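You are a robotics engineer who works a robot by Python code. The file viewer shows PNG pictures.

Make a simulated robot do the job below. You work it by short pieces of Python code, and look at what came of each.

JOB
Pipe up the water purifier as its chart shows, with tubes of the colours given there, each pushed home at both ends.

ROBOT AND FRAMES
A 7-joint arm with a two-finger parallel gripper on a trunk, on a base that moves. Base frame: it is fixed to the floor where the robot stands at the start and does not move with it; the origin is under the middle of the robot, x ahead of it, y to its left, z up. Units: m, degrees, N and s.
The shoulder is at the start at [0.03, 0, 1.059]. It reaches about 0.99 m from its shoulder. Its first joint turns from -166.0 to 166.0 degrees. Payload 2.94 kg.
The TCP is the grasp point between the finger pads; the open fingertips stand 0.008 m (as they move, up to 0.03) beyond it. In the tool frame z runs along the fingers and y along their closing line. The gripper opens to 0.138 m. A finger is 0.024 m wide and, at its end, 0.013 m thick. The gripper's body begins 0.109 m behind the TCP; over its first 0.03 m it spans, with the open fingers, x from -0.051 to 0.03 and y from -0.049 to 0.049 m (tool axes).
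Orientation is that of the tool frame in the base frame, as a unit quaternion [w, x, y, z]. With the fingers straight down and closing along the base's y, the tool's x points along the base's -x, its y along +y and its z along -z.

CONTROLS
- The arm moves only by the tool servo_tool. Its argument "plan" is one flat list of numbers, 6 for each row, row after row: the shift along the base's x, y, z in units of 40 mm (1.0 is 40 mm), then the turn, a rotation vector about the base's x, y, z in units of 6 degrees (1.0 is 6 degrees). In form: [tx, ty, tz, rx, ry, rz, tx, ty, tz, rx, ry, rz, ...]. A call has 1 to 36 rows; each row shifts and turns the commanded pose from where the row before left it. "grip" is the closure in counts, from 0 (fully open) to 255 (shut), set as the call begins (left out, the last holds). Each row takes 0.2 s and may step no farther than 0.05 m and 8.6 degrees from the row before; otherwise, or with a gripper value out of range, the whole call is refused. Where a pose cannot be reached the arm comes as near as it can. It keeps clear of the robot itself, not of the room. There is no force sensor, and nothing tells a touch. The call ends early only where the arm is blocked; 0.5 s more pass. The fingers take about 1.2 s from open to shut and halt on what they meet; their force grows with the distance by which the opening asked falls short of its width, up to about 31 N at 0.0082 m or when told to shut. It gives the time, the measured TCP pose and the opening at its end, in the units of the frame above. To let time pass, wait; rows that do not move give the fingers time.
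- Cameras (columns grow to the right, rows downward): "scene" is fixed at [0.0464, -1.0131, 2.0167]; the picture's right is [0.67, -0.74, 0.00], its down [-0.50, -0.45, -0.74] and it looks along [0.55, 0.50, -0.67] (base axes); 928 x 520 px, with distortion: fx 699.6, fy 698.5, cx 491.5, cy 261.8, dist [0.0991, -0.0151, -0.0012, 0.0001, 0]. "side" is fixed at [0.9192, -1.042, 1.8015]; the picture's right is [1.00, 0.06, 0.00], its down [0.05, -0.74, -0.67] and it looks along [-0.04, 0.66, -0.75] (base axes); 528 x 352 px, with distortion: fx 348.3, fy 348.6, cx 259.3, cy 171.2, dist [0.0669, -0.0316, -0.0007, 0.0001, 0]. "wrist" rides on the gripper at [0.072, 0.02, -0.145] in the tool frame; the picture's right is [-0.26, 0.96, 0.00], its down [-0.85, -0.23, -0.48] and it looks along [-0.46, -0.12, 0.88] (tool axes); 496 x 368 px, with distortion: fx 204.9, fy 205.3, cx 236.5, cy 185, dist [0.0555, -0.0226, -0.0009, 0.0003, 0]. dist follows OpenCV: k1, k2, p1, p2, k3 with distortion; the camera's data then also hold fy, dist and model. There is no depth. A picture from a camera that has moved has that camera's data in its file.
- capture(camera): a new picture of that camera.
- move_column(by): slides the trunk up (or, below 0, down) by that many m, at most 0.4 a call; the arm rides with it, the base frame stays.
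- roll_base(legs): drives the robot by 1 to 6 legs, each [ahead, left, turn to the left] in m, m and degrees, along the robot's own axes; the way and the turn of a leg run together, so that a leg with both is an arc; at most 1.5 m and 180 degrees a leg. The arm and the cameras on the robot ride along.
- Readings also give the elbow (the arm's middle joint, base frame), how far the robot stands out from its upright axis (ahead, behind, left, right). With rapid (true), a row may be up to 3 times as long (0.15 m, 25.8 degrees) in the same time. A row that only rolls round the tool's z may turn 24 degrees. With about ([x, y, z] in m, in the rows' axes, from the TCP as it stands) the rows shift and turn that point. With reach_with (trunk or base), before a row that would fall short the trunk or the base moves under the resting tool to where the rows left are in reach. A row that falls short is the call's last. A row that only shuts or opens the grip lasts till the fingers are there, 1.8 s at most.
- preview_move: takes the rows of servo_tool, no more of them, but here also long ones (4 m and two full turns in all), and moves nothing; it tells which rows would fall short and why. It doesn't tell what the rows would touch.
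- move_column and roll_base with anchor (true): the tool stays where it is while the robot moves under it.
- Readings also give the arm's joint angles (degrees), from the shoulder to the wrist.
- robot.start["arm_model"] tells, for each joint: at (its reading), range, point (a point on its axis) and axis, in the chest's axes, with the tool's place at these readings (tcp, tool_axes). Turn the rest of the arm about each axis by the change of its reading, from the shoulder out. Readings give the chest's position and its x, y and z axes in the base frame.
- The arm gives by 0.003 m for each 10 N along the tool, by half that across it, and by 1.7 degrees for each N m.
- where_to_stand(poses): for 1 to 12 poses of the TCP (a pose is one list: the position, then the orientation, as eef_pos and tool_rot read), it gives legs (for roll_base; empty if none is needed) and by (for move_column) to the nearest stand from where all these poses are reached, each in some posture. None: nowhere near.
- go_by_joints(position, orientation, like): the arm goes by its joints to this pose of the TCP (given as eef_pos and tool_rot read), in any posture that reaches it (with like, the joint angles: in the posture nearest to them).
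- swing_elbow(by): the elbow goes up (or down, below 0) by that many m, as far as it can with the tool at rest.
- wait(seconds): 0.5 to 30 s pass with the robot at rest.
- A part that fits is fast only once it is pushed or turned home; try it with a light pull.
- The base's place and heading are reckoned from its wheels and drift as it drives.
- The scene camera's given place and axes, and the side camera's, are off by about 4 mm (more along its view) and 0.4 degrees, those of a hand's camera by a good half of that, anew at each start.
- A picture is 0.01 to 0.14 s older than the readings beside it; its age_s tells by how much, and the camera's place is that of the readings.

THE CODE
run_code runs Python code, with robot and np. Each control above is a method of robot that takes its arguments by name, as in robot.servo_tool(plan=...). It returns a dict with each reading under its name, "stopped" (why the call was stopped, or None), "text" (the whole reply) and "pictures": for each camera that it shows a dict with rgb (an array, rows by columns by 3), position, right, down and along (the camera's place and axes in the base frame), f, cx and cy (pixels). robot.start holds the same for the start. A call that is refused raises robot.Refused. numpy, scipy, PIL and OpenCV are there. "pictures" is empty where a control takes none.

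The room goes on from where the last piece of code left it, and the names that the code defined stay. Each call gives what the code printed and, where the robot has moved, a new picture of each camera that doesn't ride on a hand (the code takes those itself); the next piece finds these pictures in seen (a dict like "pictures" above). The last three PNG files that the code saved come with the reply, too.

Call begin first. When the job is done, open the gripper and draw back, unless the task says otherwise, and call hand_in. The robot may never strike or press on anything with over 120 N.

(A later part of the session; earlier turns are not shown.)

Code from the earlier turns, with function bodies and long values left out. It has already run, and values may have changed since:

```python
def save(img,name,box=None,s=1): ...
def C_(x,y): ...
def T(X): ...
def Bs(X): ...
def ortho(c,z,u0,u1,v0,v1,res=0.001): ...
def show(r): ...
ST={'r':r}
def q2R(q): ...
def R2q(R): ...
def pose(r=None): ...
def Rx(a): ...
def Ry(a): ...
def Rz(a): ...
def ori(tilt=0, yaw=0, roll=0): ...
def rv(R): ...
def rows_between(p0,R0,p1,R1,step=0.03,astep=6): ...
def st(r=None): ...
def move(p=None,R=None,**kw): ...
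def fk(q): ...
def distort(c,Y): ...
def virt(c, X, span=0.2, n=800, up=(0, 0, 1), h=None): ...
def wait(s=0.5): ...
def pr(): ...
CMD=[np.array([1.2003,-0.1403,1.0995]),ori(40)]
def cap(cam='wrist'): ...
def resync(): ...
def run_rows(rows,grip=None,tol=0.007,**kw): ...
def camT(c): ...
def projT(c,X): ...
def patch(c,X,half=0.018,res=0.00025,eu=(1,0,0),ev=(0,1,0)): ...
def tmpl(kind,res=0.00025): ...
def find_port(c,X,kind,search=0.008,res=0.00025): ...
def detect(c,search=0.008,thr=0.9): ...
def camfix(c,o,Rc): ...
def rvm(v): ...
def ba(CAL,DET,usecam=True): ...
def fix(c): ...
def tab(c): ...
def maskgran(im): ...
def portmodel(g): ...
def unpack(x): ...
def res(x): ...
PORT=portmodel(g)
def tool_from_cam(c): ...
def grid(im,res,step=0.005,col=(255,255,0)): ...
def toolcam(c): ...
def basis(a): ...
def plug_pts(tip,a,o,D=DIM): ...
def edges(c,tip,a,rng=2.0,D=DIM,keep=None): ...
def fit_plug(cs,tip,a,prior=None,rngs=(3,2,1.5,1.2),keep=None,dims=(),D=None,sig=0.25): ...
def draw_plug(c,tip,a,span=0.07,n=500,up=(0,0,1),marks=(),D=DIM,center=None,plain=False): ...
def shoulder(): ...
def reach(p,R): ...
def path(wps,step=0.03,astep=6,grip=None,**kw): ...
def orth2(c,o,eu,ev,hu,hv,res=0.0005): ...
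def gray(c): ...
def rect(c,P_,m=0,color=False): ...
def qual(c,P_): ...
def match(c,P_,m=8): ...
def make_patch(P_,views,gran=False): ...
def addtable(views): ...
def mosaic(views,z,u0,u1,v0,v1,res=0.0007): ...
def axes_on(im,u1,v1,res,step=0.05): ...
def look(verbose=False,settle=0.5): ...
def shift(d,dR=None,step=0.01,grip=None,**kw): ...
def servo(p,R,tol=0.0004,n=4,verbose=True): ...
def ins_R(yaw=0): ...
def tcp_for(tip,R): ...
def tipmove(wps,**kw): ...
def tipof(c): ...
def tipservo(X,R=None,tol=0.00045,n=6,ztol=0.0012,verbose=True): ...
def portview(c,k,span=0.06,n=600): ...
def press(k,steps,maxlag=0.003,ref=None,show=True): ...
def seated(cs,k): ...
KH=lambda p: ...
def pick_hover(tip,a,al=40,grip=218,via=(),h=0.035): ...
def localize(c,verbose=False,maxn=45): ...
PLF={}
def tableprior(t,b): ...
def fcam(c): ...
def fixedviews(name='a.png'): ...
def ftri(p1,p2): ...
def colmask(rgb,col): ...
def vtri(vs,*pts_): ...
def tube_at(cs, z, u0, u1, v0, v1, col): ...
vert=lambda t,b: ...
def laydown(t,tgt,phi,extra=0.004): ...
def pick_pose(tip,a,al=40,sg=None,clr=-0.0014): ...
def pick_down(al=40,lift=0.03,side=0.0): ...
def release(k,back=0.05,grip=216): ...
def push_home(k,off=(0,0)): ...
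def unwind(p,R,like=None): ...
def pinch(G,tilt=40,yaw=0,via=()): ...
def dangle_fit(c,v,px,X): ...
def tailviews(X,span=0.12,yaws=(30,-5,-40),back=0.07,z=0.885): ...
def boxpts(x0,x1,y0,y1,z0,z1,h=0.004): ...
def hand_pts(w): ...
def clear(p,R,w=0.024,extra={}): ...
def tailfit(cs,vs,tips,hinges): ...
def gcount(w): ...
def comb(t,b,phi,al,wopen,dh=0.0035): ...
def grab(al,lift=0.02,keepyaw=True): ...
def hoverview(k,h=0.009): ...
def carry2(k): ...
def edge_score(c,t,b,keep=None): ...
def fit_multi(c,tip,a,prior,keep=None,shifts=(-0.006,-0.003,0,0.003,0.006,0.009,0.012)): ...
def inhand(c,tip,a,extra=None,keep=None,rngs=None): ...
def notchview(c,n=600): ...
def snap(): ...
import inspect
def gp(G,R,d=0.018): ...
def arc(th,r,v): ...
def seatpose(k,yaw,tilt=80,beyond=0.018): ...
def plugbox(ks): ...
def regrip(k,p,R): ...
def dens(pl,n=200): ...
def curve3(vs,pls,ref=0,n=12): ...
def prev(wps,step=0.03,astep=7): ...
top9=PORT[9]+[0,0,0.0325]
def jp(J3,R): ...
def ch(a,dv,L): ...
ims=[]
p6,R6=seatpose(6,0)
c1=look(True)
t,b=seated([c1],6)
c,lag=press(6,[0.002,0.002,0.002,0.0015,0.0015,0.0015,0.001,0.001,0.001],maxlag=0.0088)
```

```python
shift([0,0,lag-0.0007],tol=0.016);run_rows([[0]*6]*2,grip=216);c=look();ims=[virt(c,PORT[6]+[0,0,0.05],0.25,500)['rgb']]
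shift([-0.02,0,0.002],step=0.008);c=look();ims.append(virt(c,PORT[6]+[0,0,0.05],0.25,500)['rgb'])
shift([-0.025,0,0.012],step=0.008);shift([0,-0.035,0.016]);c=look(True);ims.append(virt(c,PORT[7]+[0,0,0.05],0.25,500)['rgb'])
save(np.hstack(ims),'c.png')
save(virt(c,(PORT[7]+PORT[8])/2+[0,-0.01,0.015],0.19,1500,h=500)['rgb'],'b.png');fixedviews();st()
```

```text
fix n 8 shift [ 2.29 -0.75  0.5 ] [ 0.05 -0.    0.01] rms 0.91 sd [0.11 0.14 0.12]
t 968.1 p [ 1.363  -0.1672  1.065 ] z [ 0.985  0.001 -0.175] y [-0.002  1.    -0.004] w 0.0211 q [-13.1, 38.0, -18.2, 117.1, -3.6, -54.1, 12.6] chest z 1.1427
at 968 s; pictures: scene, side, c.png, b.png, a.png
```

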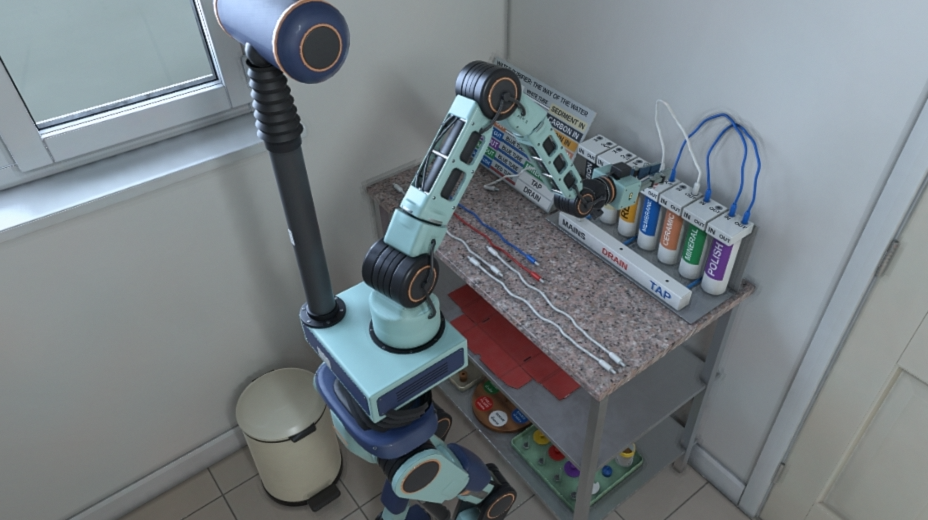

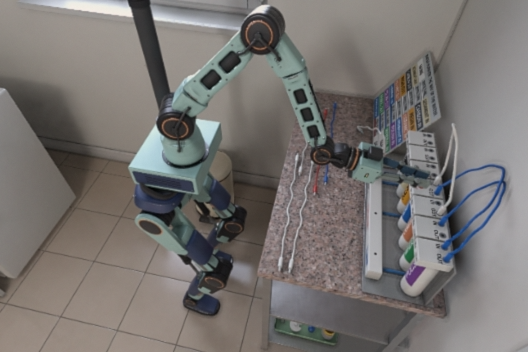

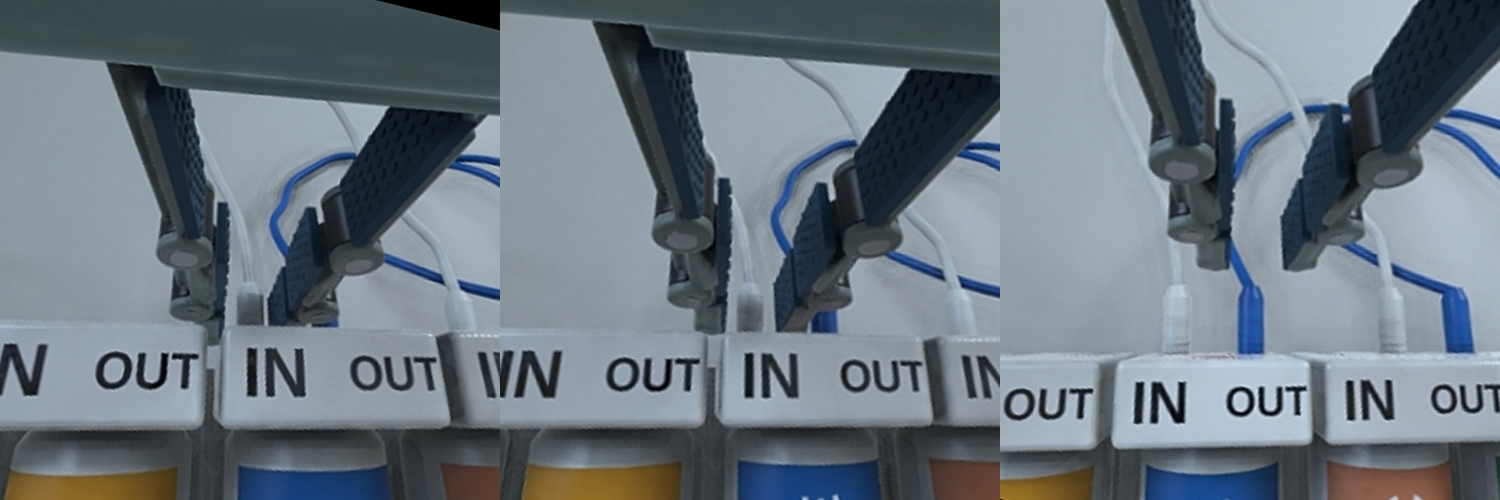

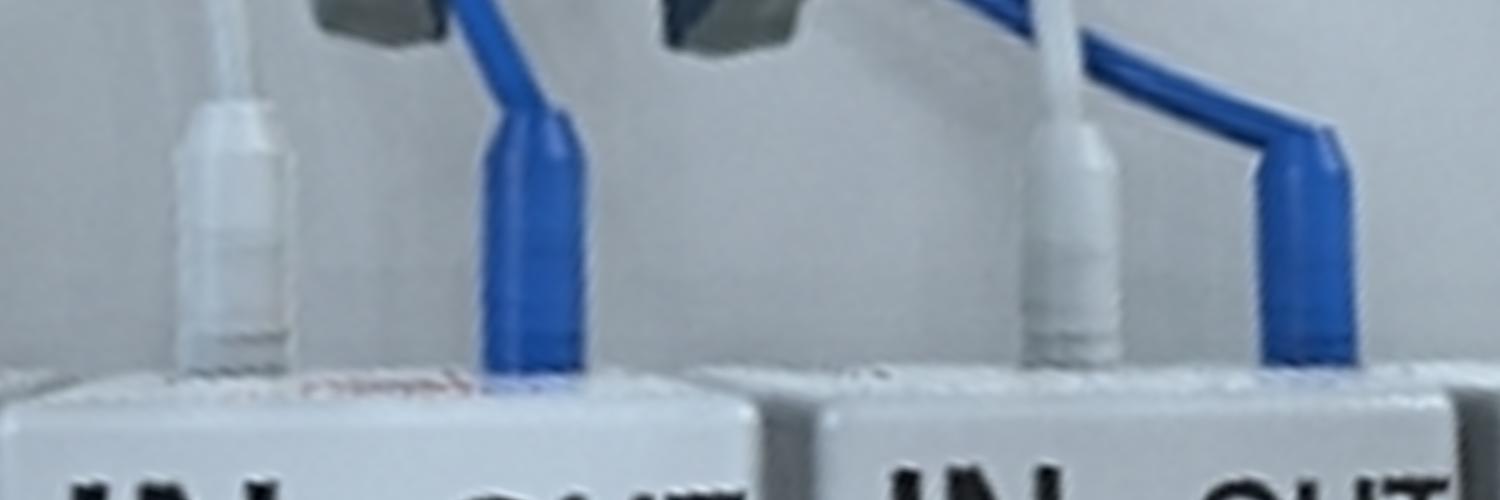

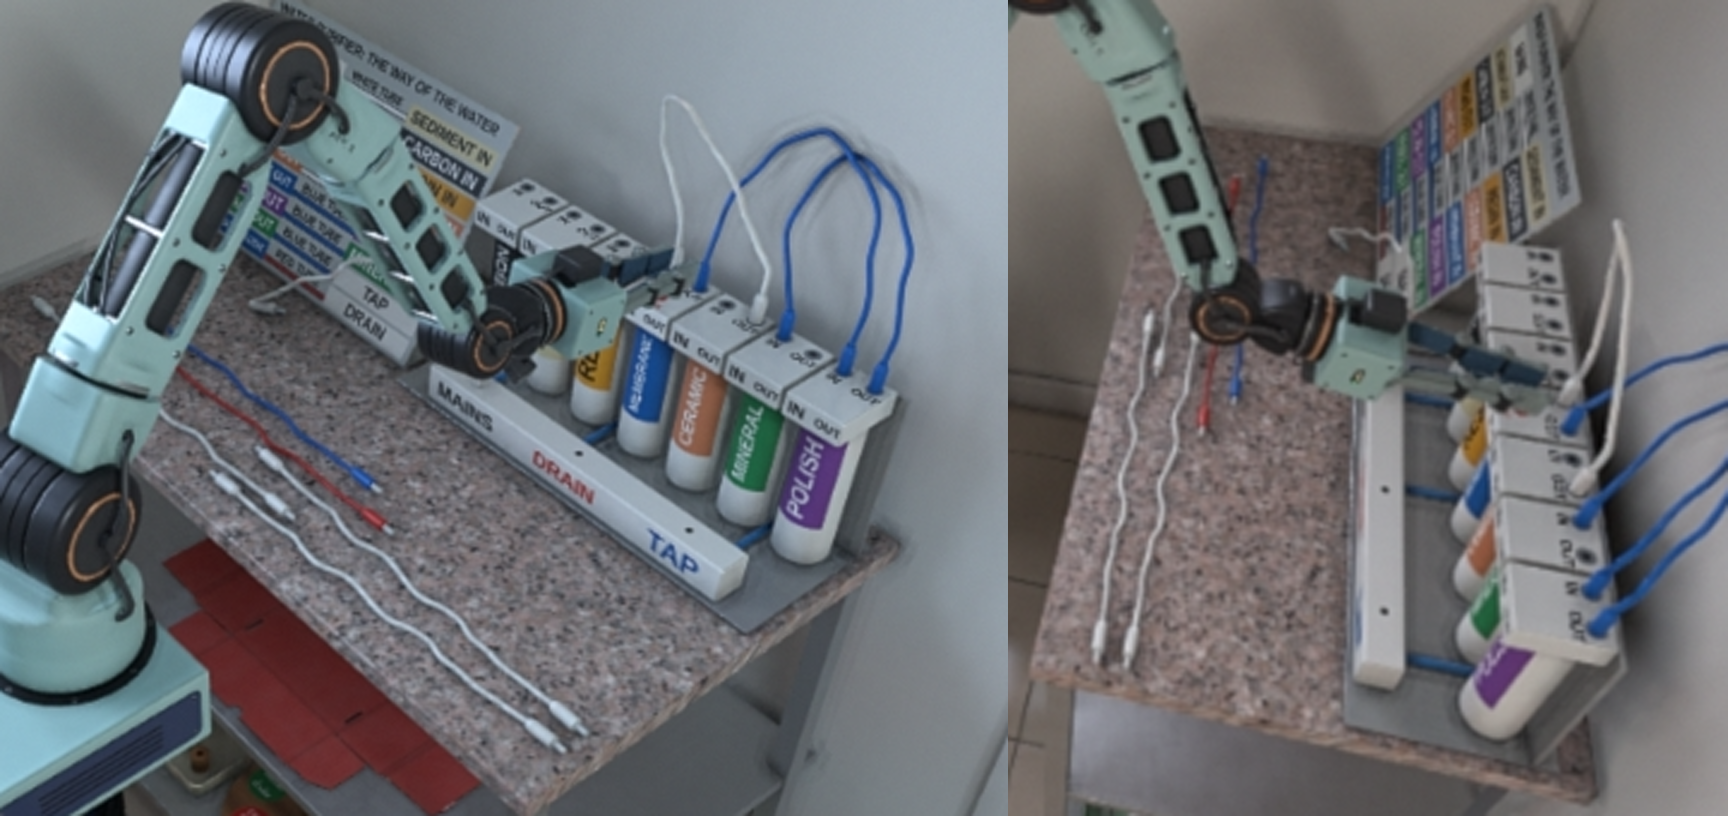

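```python
path([([1.30,-0.17,1.085],ori(68,0)),([1.20,-0.18,1.11],ori(40,0))],step=0.025,astep=6)
unwind([1.10,-0.2,1.10],ori(15,0))
t,b=PLF['w2R']
c=pick_hover(t,b,40,via=[([1.08,-0.28,1.04],ori(-5,45)),([1.06,-0.36,0.96],ori(-30,85))]);st()
```

```text
t 973.5 p [ 1.1005 -0.1996  1.1005] z [ 0.257 -0.003 -0.966] y [-0.002  1.    -0.003] w 0.0211 q [21.2, 1.5, 14.0, 117.6, 1.9, 46.2, -8.0] chest z 1.1432 
fix n 19 shift [-0.86 -0.55  0.19] [-0.    0.01 -0.04] rms 0.70 sd [0.17 0.16 0.16]
plug [ 1.0603 -0.3972  0.8085] [-0.0264 -0.9996  0.0046] rms 0.64 [39]
t 978.6 p [ 1.0613 -0.3537  0.8647] z [-0.025 -0.64  -0.768] y [-0.999  0.038  0.001] w 0.0203 q [3.4, 40.4, -0.6, 121.1, -69.8, 42.7, -27.9] chest z 1.1432
at 979 s; pictures: scene, side, b.png
```

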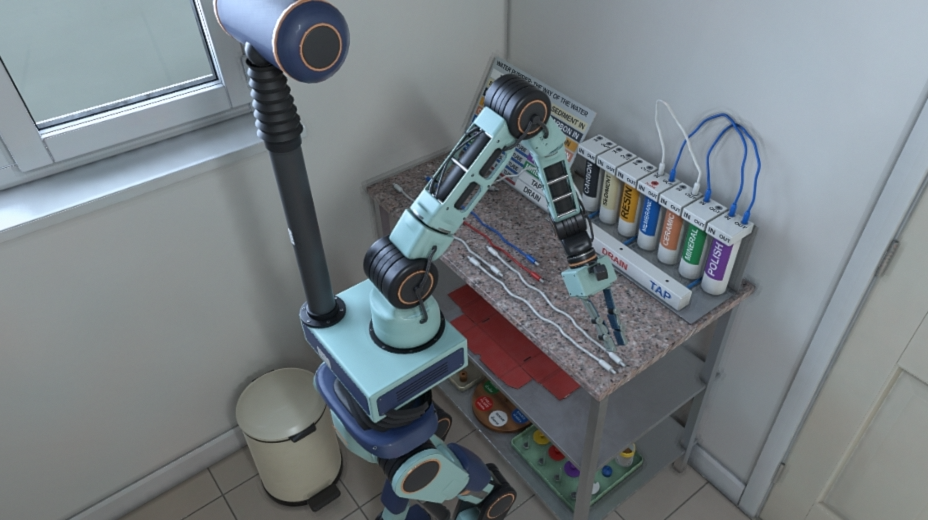

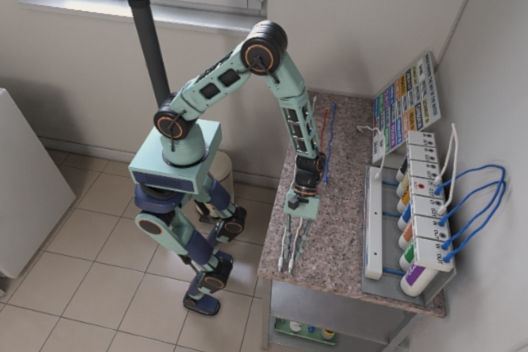

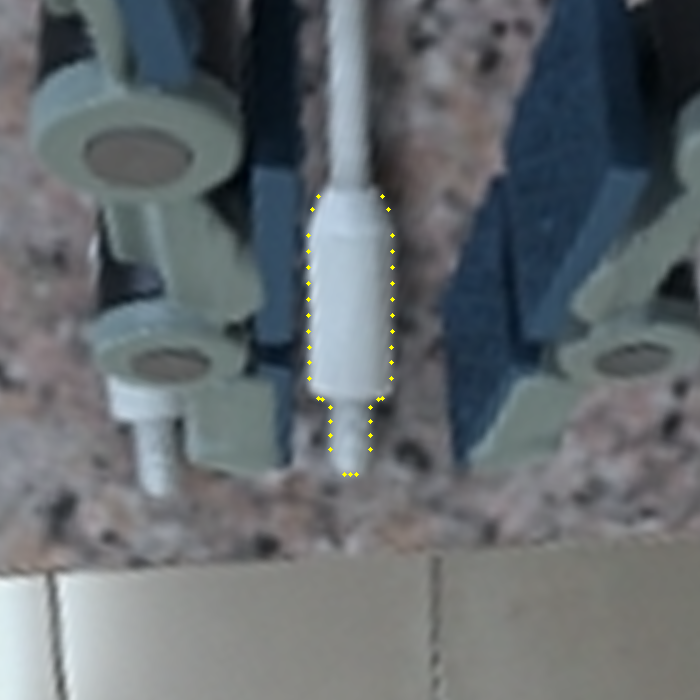

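```python
pick_down(40,side=-0.0015);st()
```

```text
moved [-0.1 -0.2  0. ] rms 0.67
down [0.59 0.21 0.08]
  scores [(35.1, 0.1), (34.5, 0.1), (34.3, 0.1), (22.4, 12.7), (21.5, -3.9)]
w 0.0136 tt [0.0196 0.0004 0.0445] alpha 39.6 [ 0.7707 -0.0006  0.6373] rms 0.58 [26] tip beyond fingers 16.7
t 985.1 p [ 1.063  -0.3531  0.8605] z [-0.016 -0.642 -0.767] y [-1.     0.026 -0.001] w 0.0136 q [3.8, 41.2, -0.2, 121.0, -71.5, 42.5, -26.9] chest z 1.1429
at 985 s; pictures: scene, side, b.png
```

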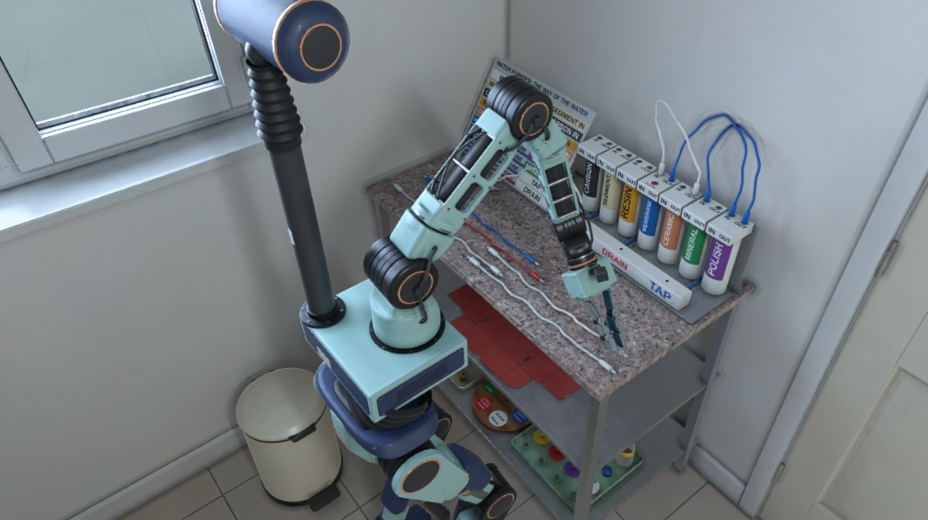

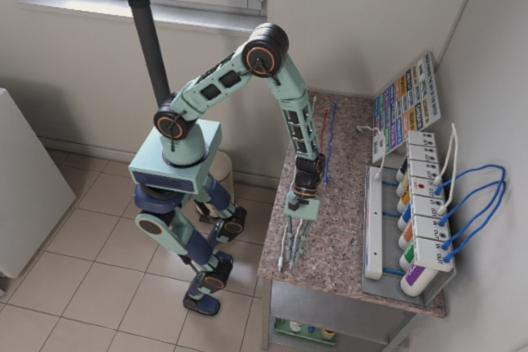

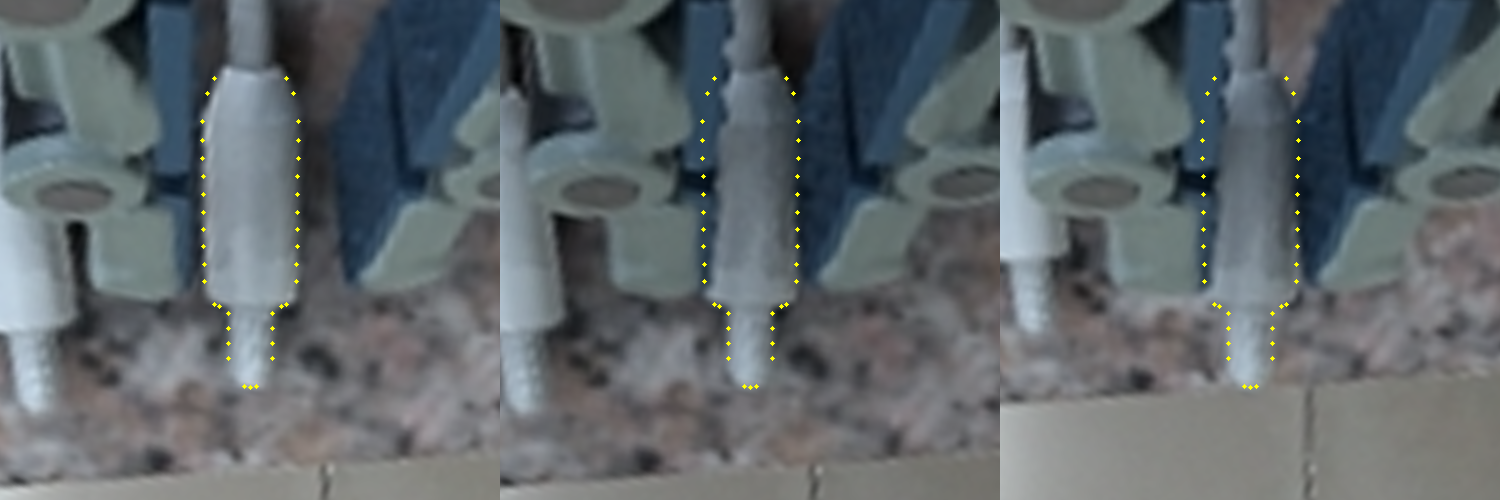

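```python
Ri=ins_R();Rl=Rx(-25)@Ri
def Rmid(R0,R1,f): return rvm(rv(R1@R0.T)*f)@R0
R0=CMD[1].copy()
tipmove([([1.063,-0.39,0.90],Rmid(R0,Rl,0.15)),([1.068,-0.35,1.02],Rmid(R0,Rl,0.55)),([1.075,-0.31,1.13],Rl)],step=0.02,astep=5)
fixedviews();st()
```

```text
Traceback (most recent call last):
  File "code118", line 4, in <module>
    tipmove([([1.063,-0.39,0.90],Rmid(R0,Rl,0.15)),([1.068,-0.35,1.02],Rmid(R0,Rl,0.55)),([1.075,-0.31,1.13],Rl)],step=0.02,astep=5)
    ~~~~~~~^^^^^^^^^^^^^^^^^^^^^^^^^^^^^^^^^^^^^^^^^^^^^^^^^^^^^^^^^^^^^^^^^^^^^^^^^^^^^^^^^^^^^^^^^^^^^^^^^^^^^^^^^^^^^^^^^^^^^^^^^
  File "code26", line 15, in tipmove
    return path(out,**kw)
  File "code19", line 10, in path
    if d>0.70 or d<0.27: raise RuntimeError('reach %.3f at %s'%(d,p1))
                         ^^^^^^^^^^^^^^^^^^^^^^^^^^^^^^^^^^^^^^^^^^^^^
RuntimeError: reach 0.269 at [ 1.0543 -0.2953  1.1591]
at 985 s; pictures: none, as the robot has not moved
```

```python
tipmove([([1.063,-0.39,0.90],Rmid(R0,Rl,0.15)),([1.068,-0.36,1.02],Rmid(R0,Rl,0.55)),([1.082,-0.32,1.12],Rmid(R0,Rl,0.85)),([1.12,-0.29,1.125],Rl)],step=0.02,astep=5)
fixedviews();st()
```

```text
t 992.2 p [ 1.0983 -0.272   1.1644] z [ 0.773 -0.267 -0.576] y [ 0.     0.907 -0.421] w 0.0136 q [-4.2, -18.8, -13.3, 143.5, -90.4, 11.5, 62.2] chest z 1.1428
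at 993 s; pictures: scene, side, a.png
```

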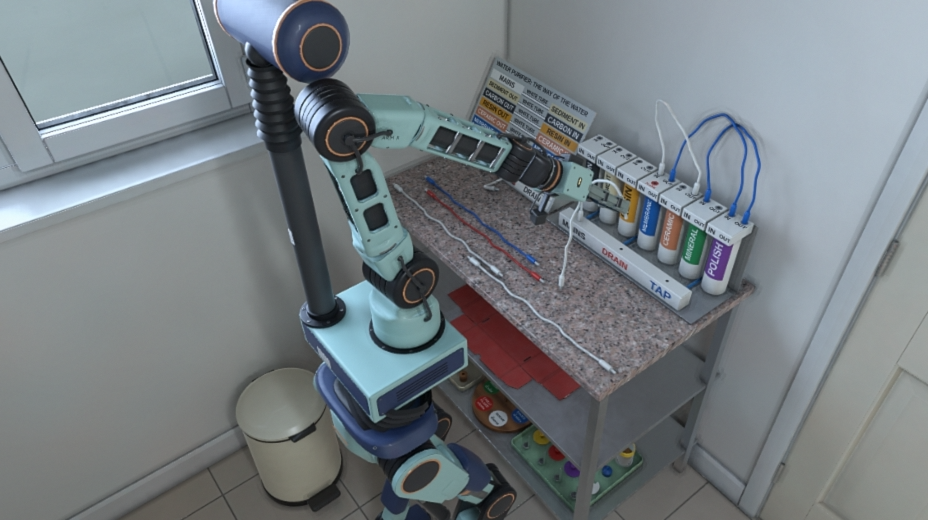

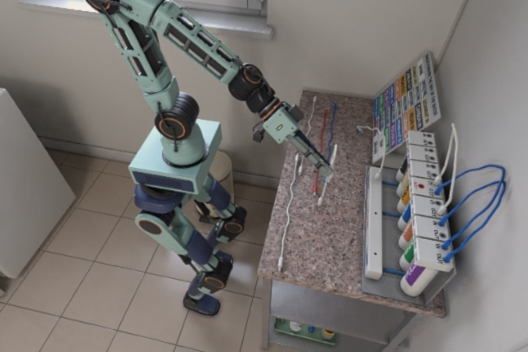

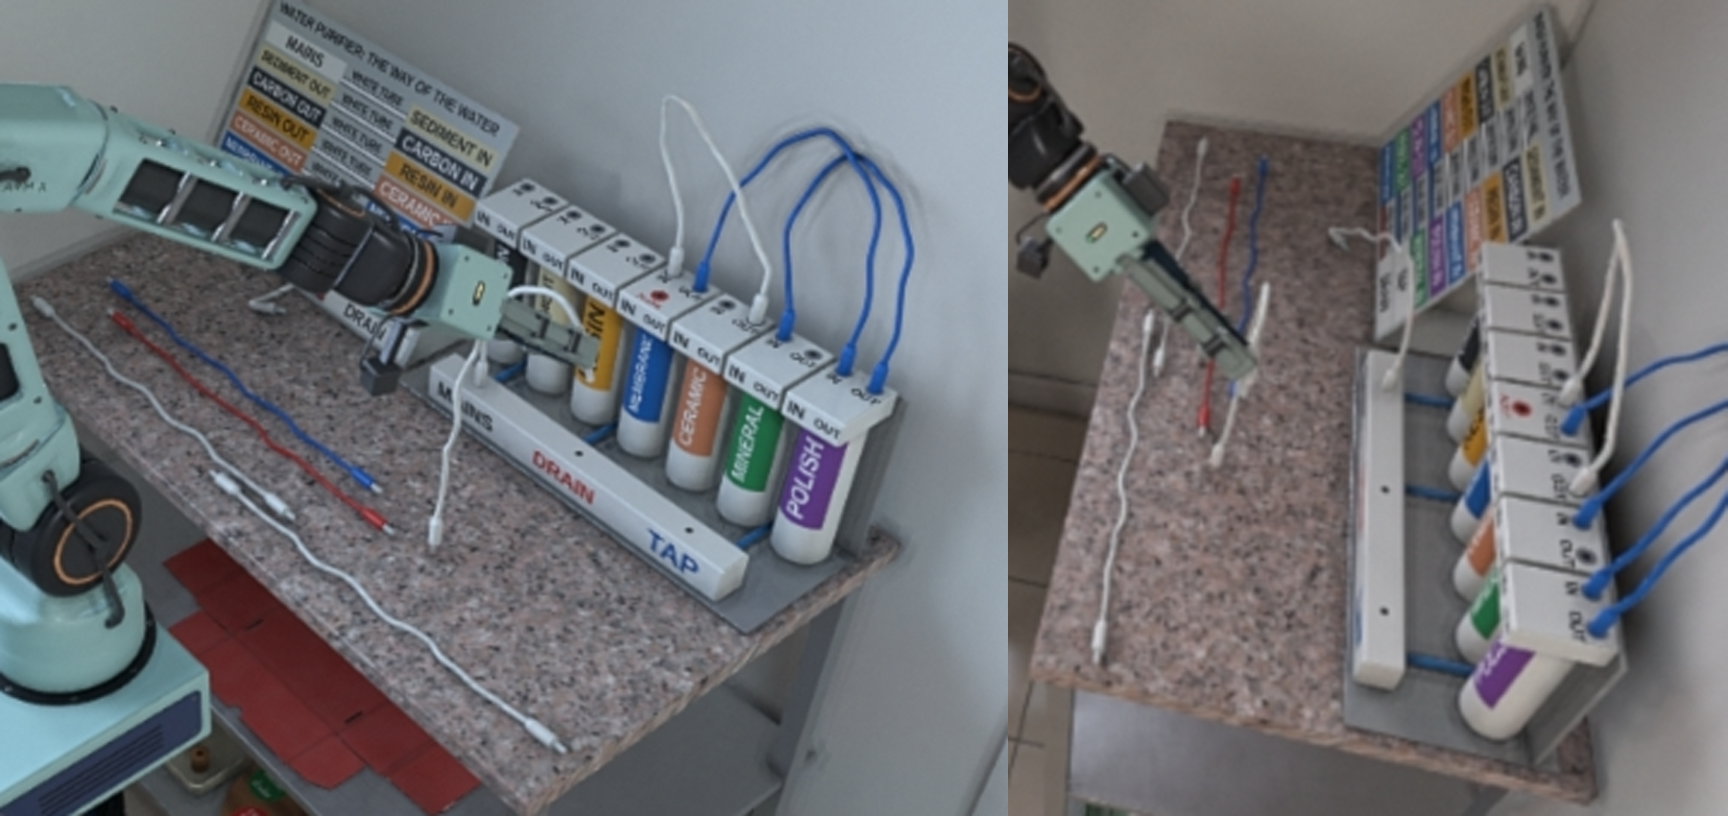

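```python
k=8;vp=PORT[k][1]
tipmove([([1.135,vp-0.05,1.13],Rl),([1.14,vp-0.05,1.11],Rl),([1.21,vp-0.045,1.06],Rl),([1.28,vp-0.03,1.03],Rx(-15)@Ri),([1.35,vp-0.005,1.03],Ri)],step=0.015,astep=4)
c=look(True);t,b=tipof(c)
save(np.hstack([draw_plug(c,t,b,0.07,600),virt(c,PORT[8]+[0,0,0.04],0.25,600)['rgb']]),'b.png');fixedviews();st()
```

```text
fix n 15 shift [ 0.64 -1.03  0.99] [-0.03 -0.01  0.06] rms 0.64 sd [0.12 0.21 0.16]
t 1002.5 p [ 1.329  -0.2093  1.0722] z [ 0.773 -0.001 -0.635] y [0.004 1.    0.003] w 0.0136 q [24.4, 25.0, 20.8, 109.6, -154.5, 3.8, 145.0] chest z 1.1434
at 1004 s; pictures: scene, side, b.png, a.png
```

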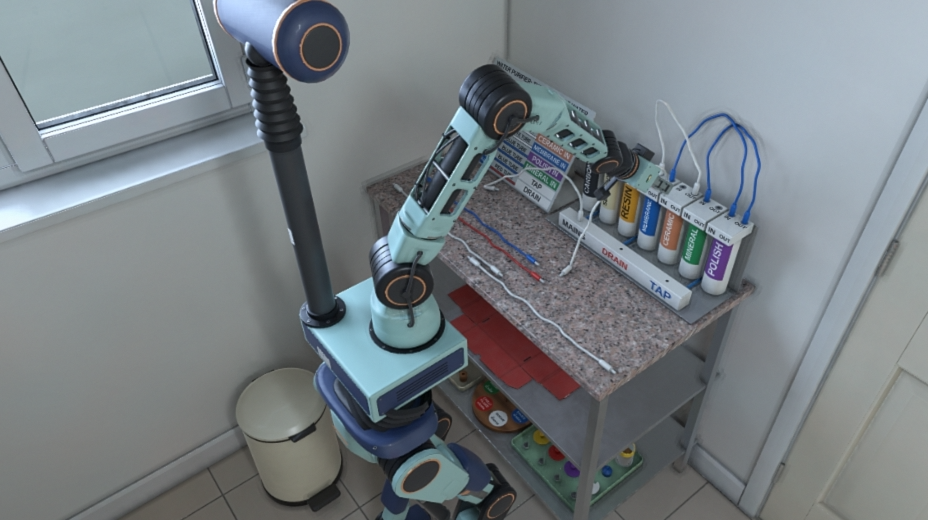

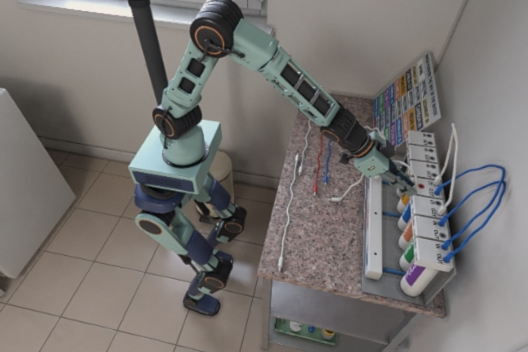

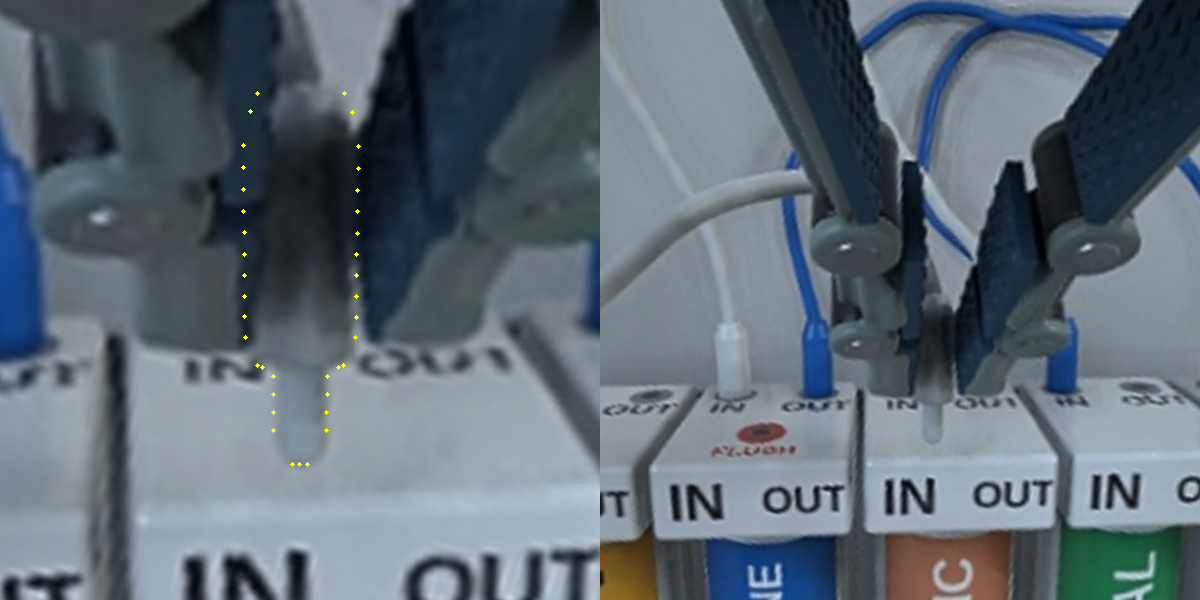

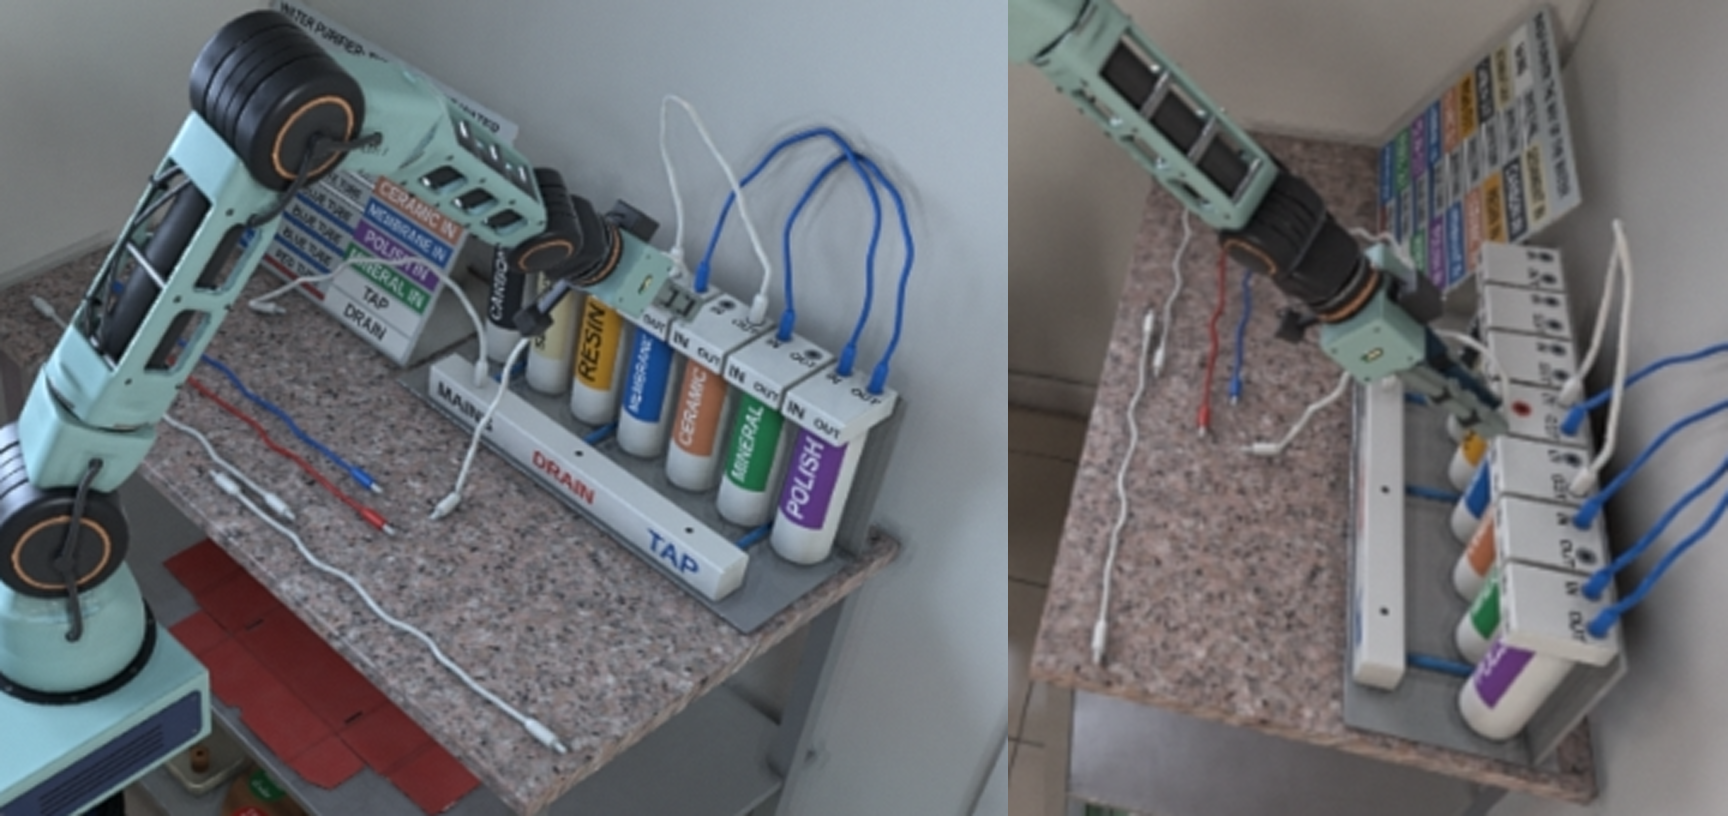

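```python
tipmove([(PORT[k]+[0,0,0.013],Ri)],step=0.012);hoverview(k)
```

```text
tip e [ 0.26  1.46 -3.19] [-0.15  0.15  0.  ] n 20 [0.09 0.12 0.12]
 tip e [-0.04 -0.31 -0.05] [-0.15  0.17  0.  ] n 19 [0.09 0.11 0.12]
t 1012.0 p [ 1.4061 -0.2036  1.0692] z [ 0.774 -0.    -0.633] y [0.003 1.    0.003] w 0.0136 q [8.6, 34.0, 4.0, 92.7, -142.0, -3.8, 137.5] chest z 1.143
at 1013 s; pictures: scene, side, a.png, c.png
```

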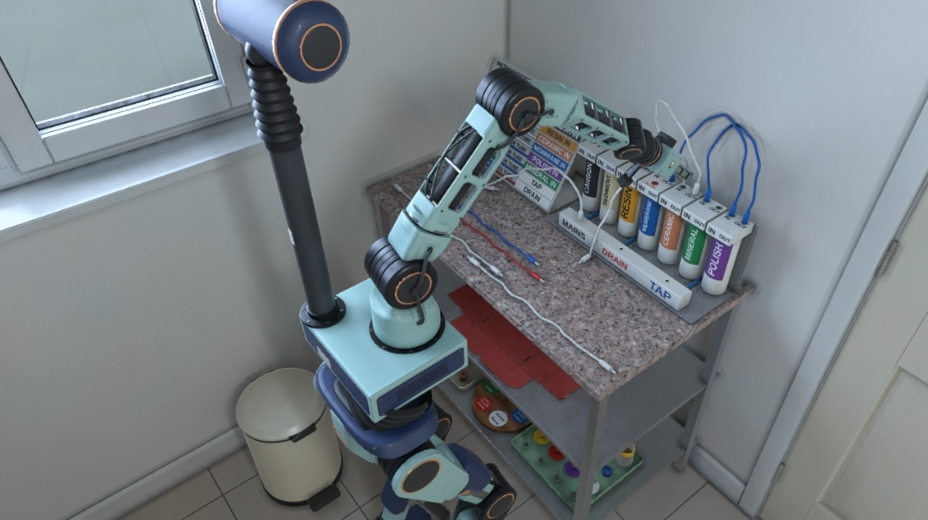

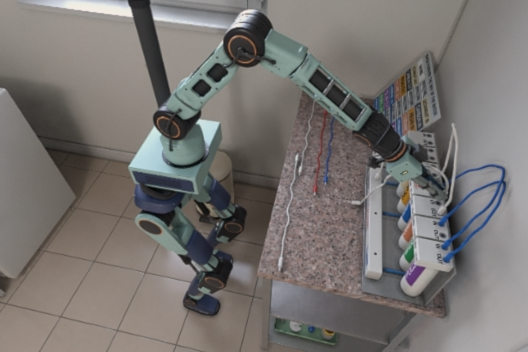

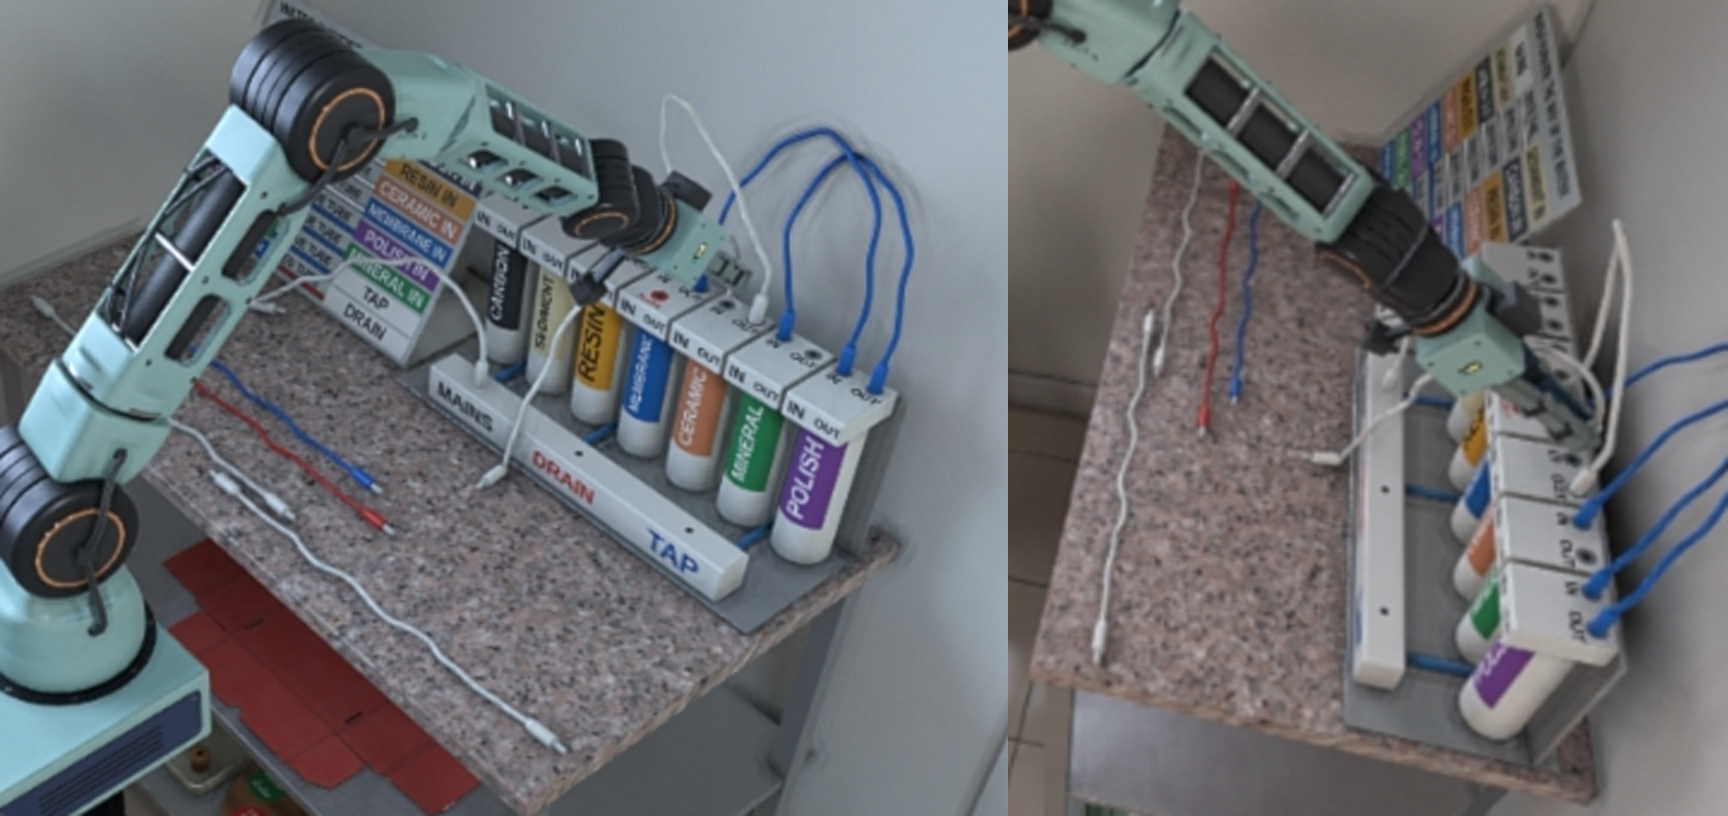

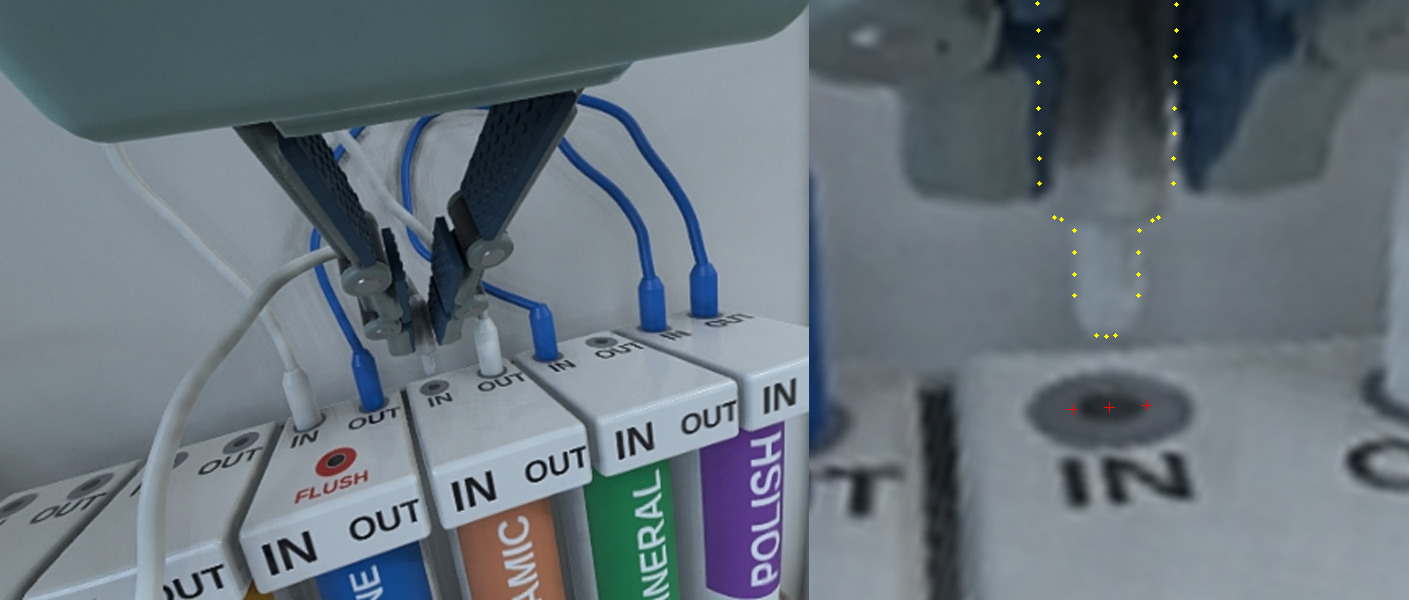

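```python
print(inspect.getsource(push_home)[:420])
ok=push_home(8);print(ok);st()
```

```text
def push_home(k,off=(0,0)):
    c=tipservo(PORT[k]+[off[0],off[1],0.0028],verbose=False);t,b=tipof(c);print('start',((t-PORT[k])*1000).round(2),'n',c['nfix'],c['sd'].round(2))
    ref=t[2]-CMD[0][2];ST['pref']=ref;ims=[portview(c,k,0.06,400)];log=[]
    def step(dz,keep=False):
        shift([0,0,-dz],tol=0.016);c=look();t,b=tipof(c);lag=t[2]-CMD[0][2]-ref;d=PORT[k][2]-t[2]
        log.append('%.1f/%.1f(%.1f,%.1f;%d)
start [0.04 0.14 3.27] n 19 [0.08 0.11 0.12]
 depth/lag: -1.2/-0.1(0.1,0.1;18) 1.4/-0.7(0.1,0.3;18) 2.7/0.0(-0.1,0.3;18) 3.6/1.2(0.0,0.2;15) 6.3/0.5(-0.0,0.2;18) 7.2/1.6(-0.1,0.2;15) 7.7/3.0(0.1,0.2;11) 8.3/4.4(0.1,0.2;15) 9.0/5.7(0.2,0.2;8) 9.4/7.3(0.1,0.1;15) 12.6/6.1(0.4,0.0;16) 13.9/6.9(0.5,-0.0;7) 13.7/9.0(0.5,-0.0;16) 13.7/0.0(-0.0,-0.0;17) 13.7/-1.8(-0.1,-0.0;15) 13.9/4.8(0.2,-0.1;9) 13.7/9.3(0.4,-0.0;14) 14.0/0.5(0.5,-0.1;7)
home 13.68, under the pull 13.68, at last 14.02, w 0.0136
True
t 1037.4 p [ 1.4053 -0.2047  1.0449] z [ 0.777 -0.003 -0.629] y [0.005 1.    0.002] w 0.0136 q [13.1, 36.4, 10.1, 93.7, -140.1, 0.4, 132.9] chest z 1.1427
at 1037 s; pictures: scene, side, c.png
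```

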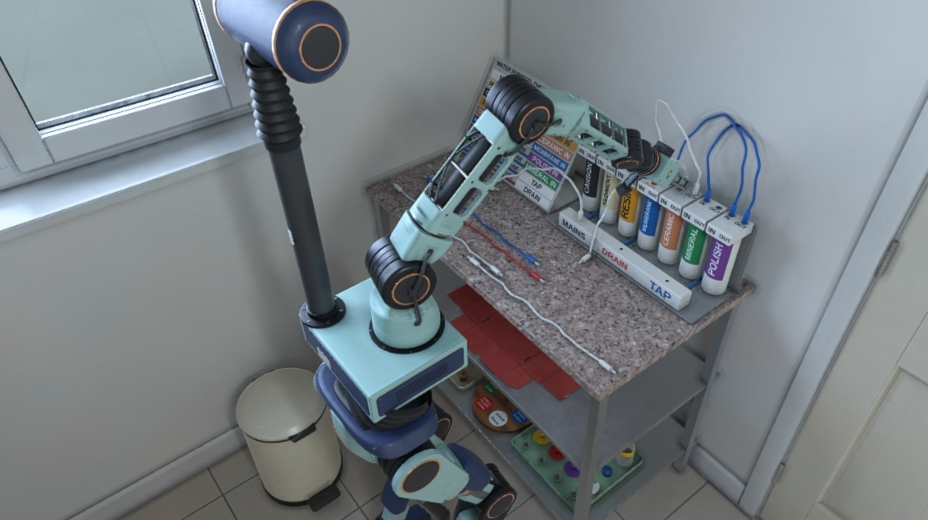

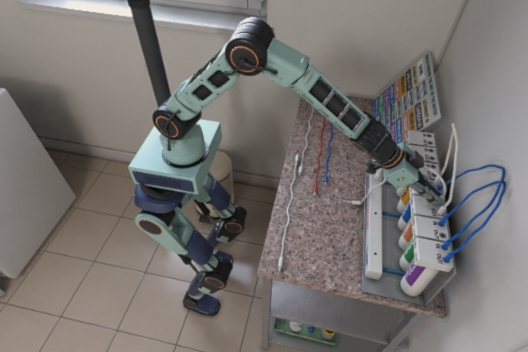

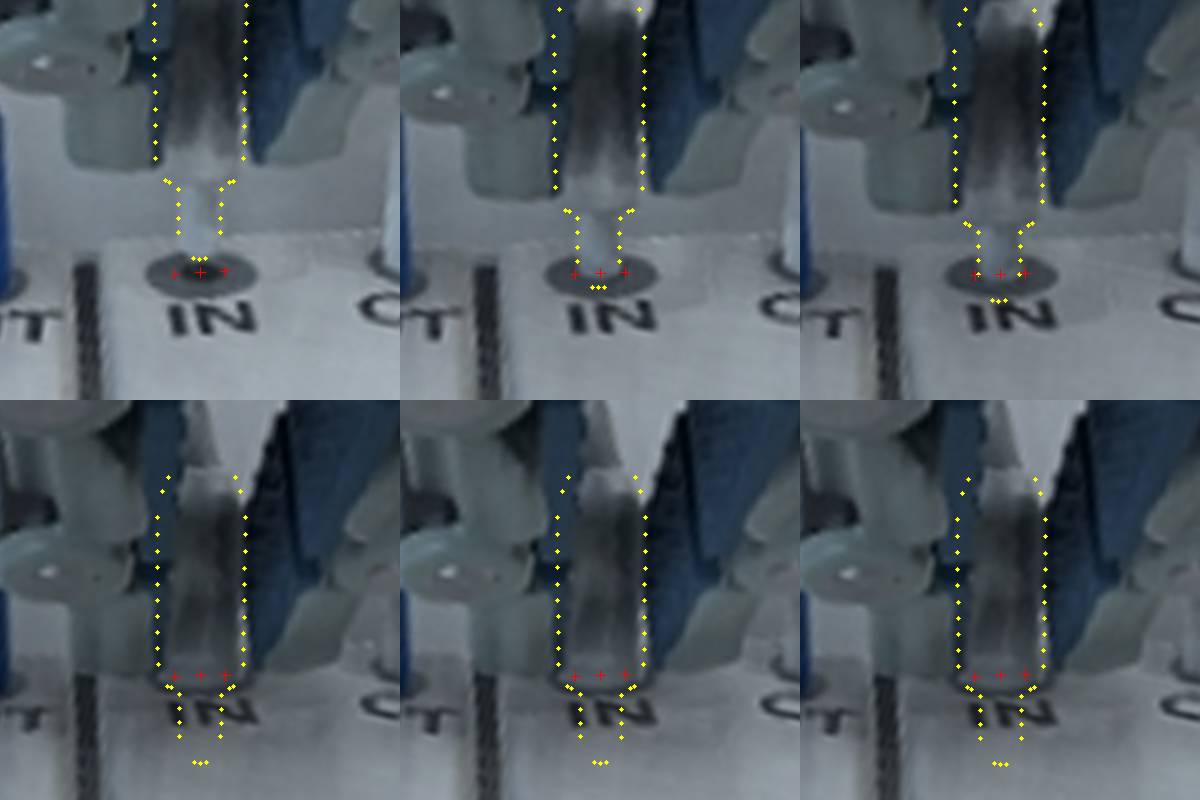

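```python
release(8);c=ST['c'];save(virt(c,PORT[8]+[-0.03,0.03,0.04],0.28,700)['rgb'],'c.png');fixedviews();st()
```

```text
fix n 24 shift [0.06 0.15 0.76] [ 0.06 -0.02 -0.03] rms 0.56 sd [0.09 0.14 0.14]
seat 8 [ -0.1   -0.13 -13.04] [ 0.4 -0.6] 0.3
t 1040.6 p [ 1.3675 -0.2048  1.0756] z [ 0.772  0.003 -0.635] y [0.004 1.    0.01 ] w 0.0213 q [15.4, 28.7, 11.5, 101.1, -138.3, -0.5, 131.5] chest z 1.143
at 1041 s; pictures: scene, side, b.png, c.png, a.png
```

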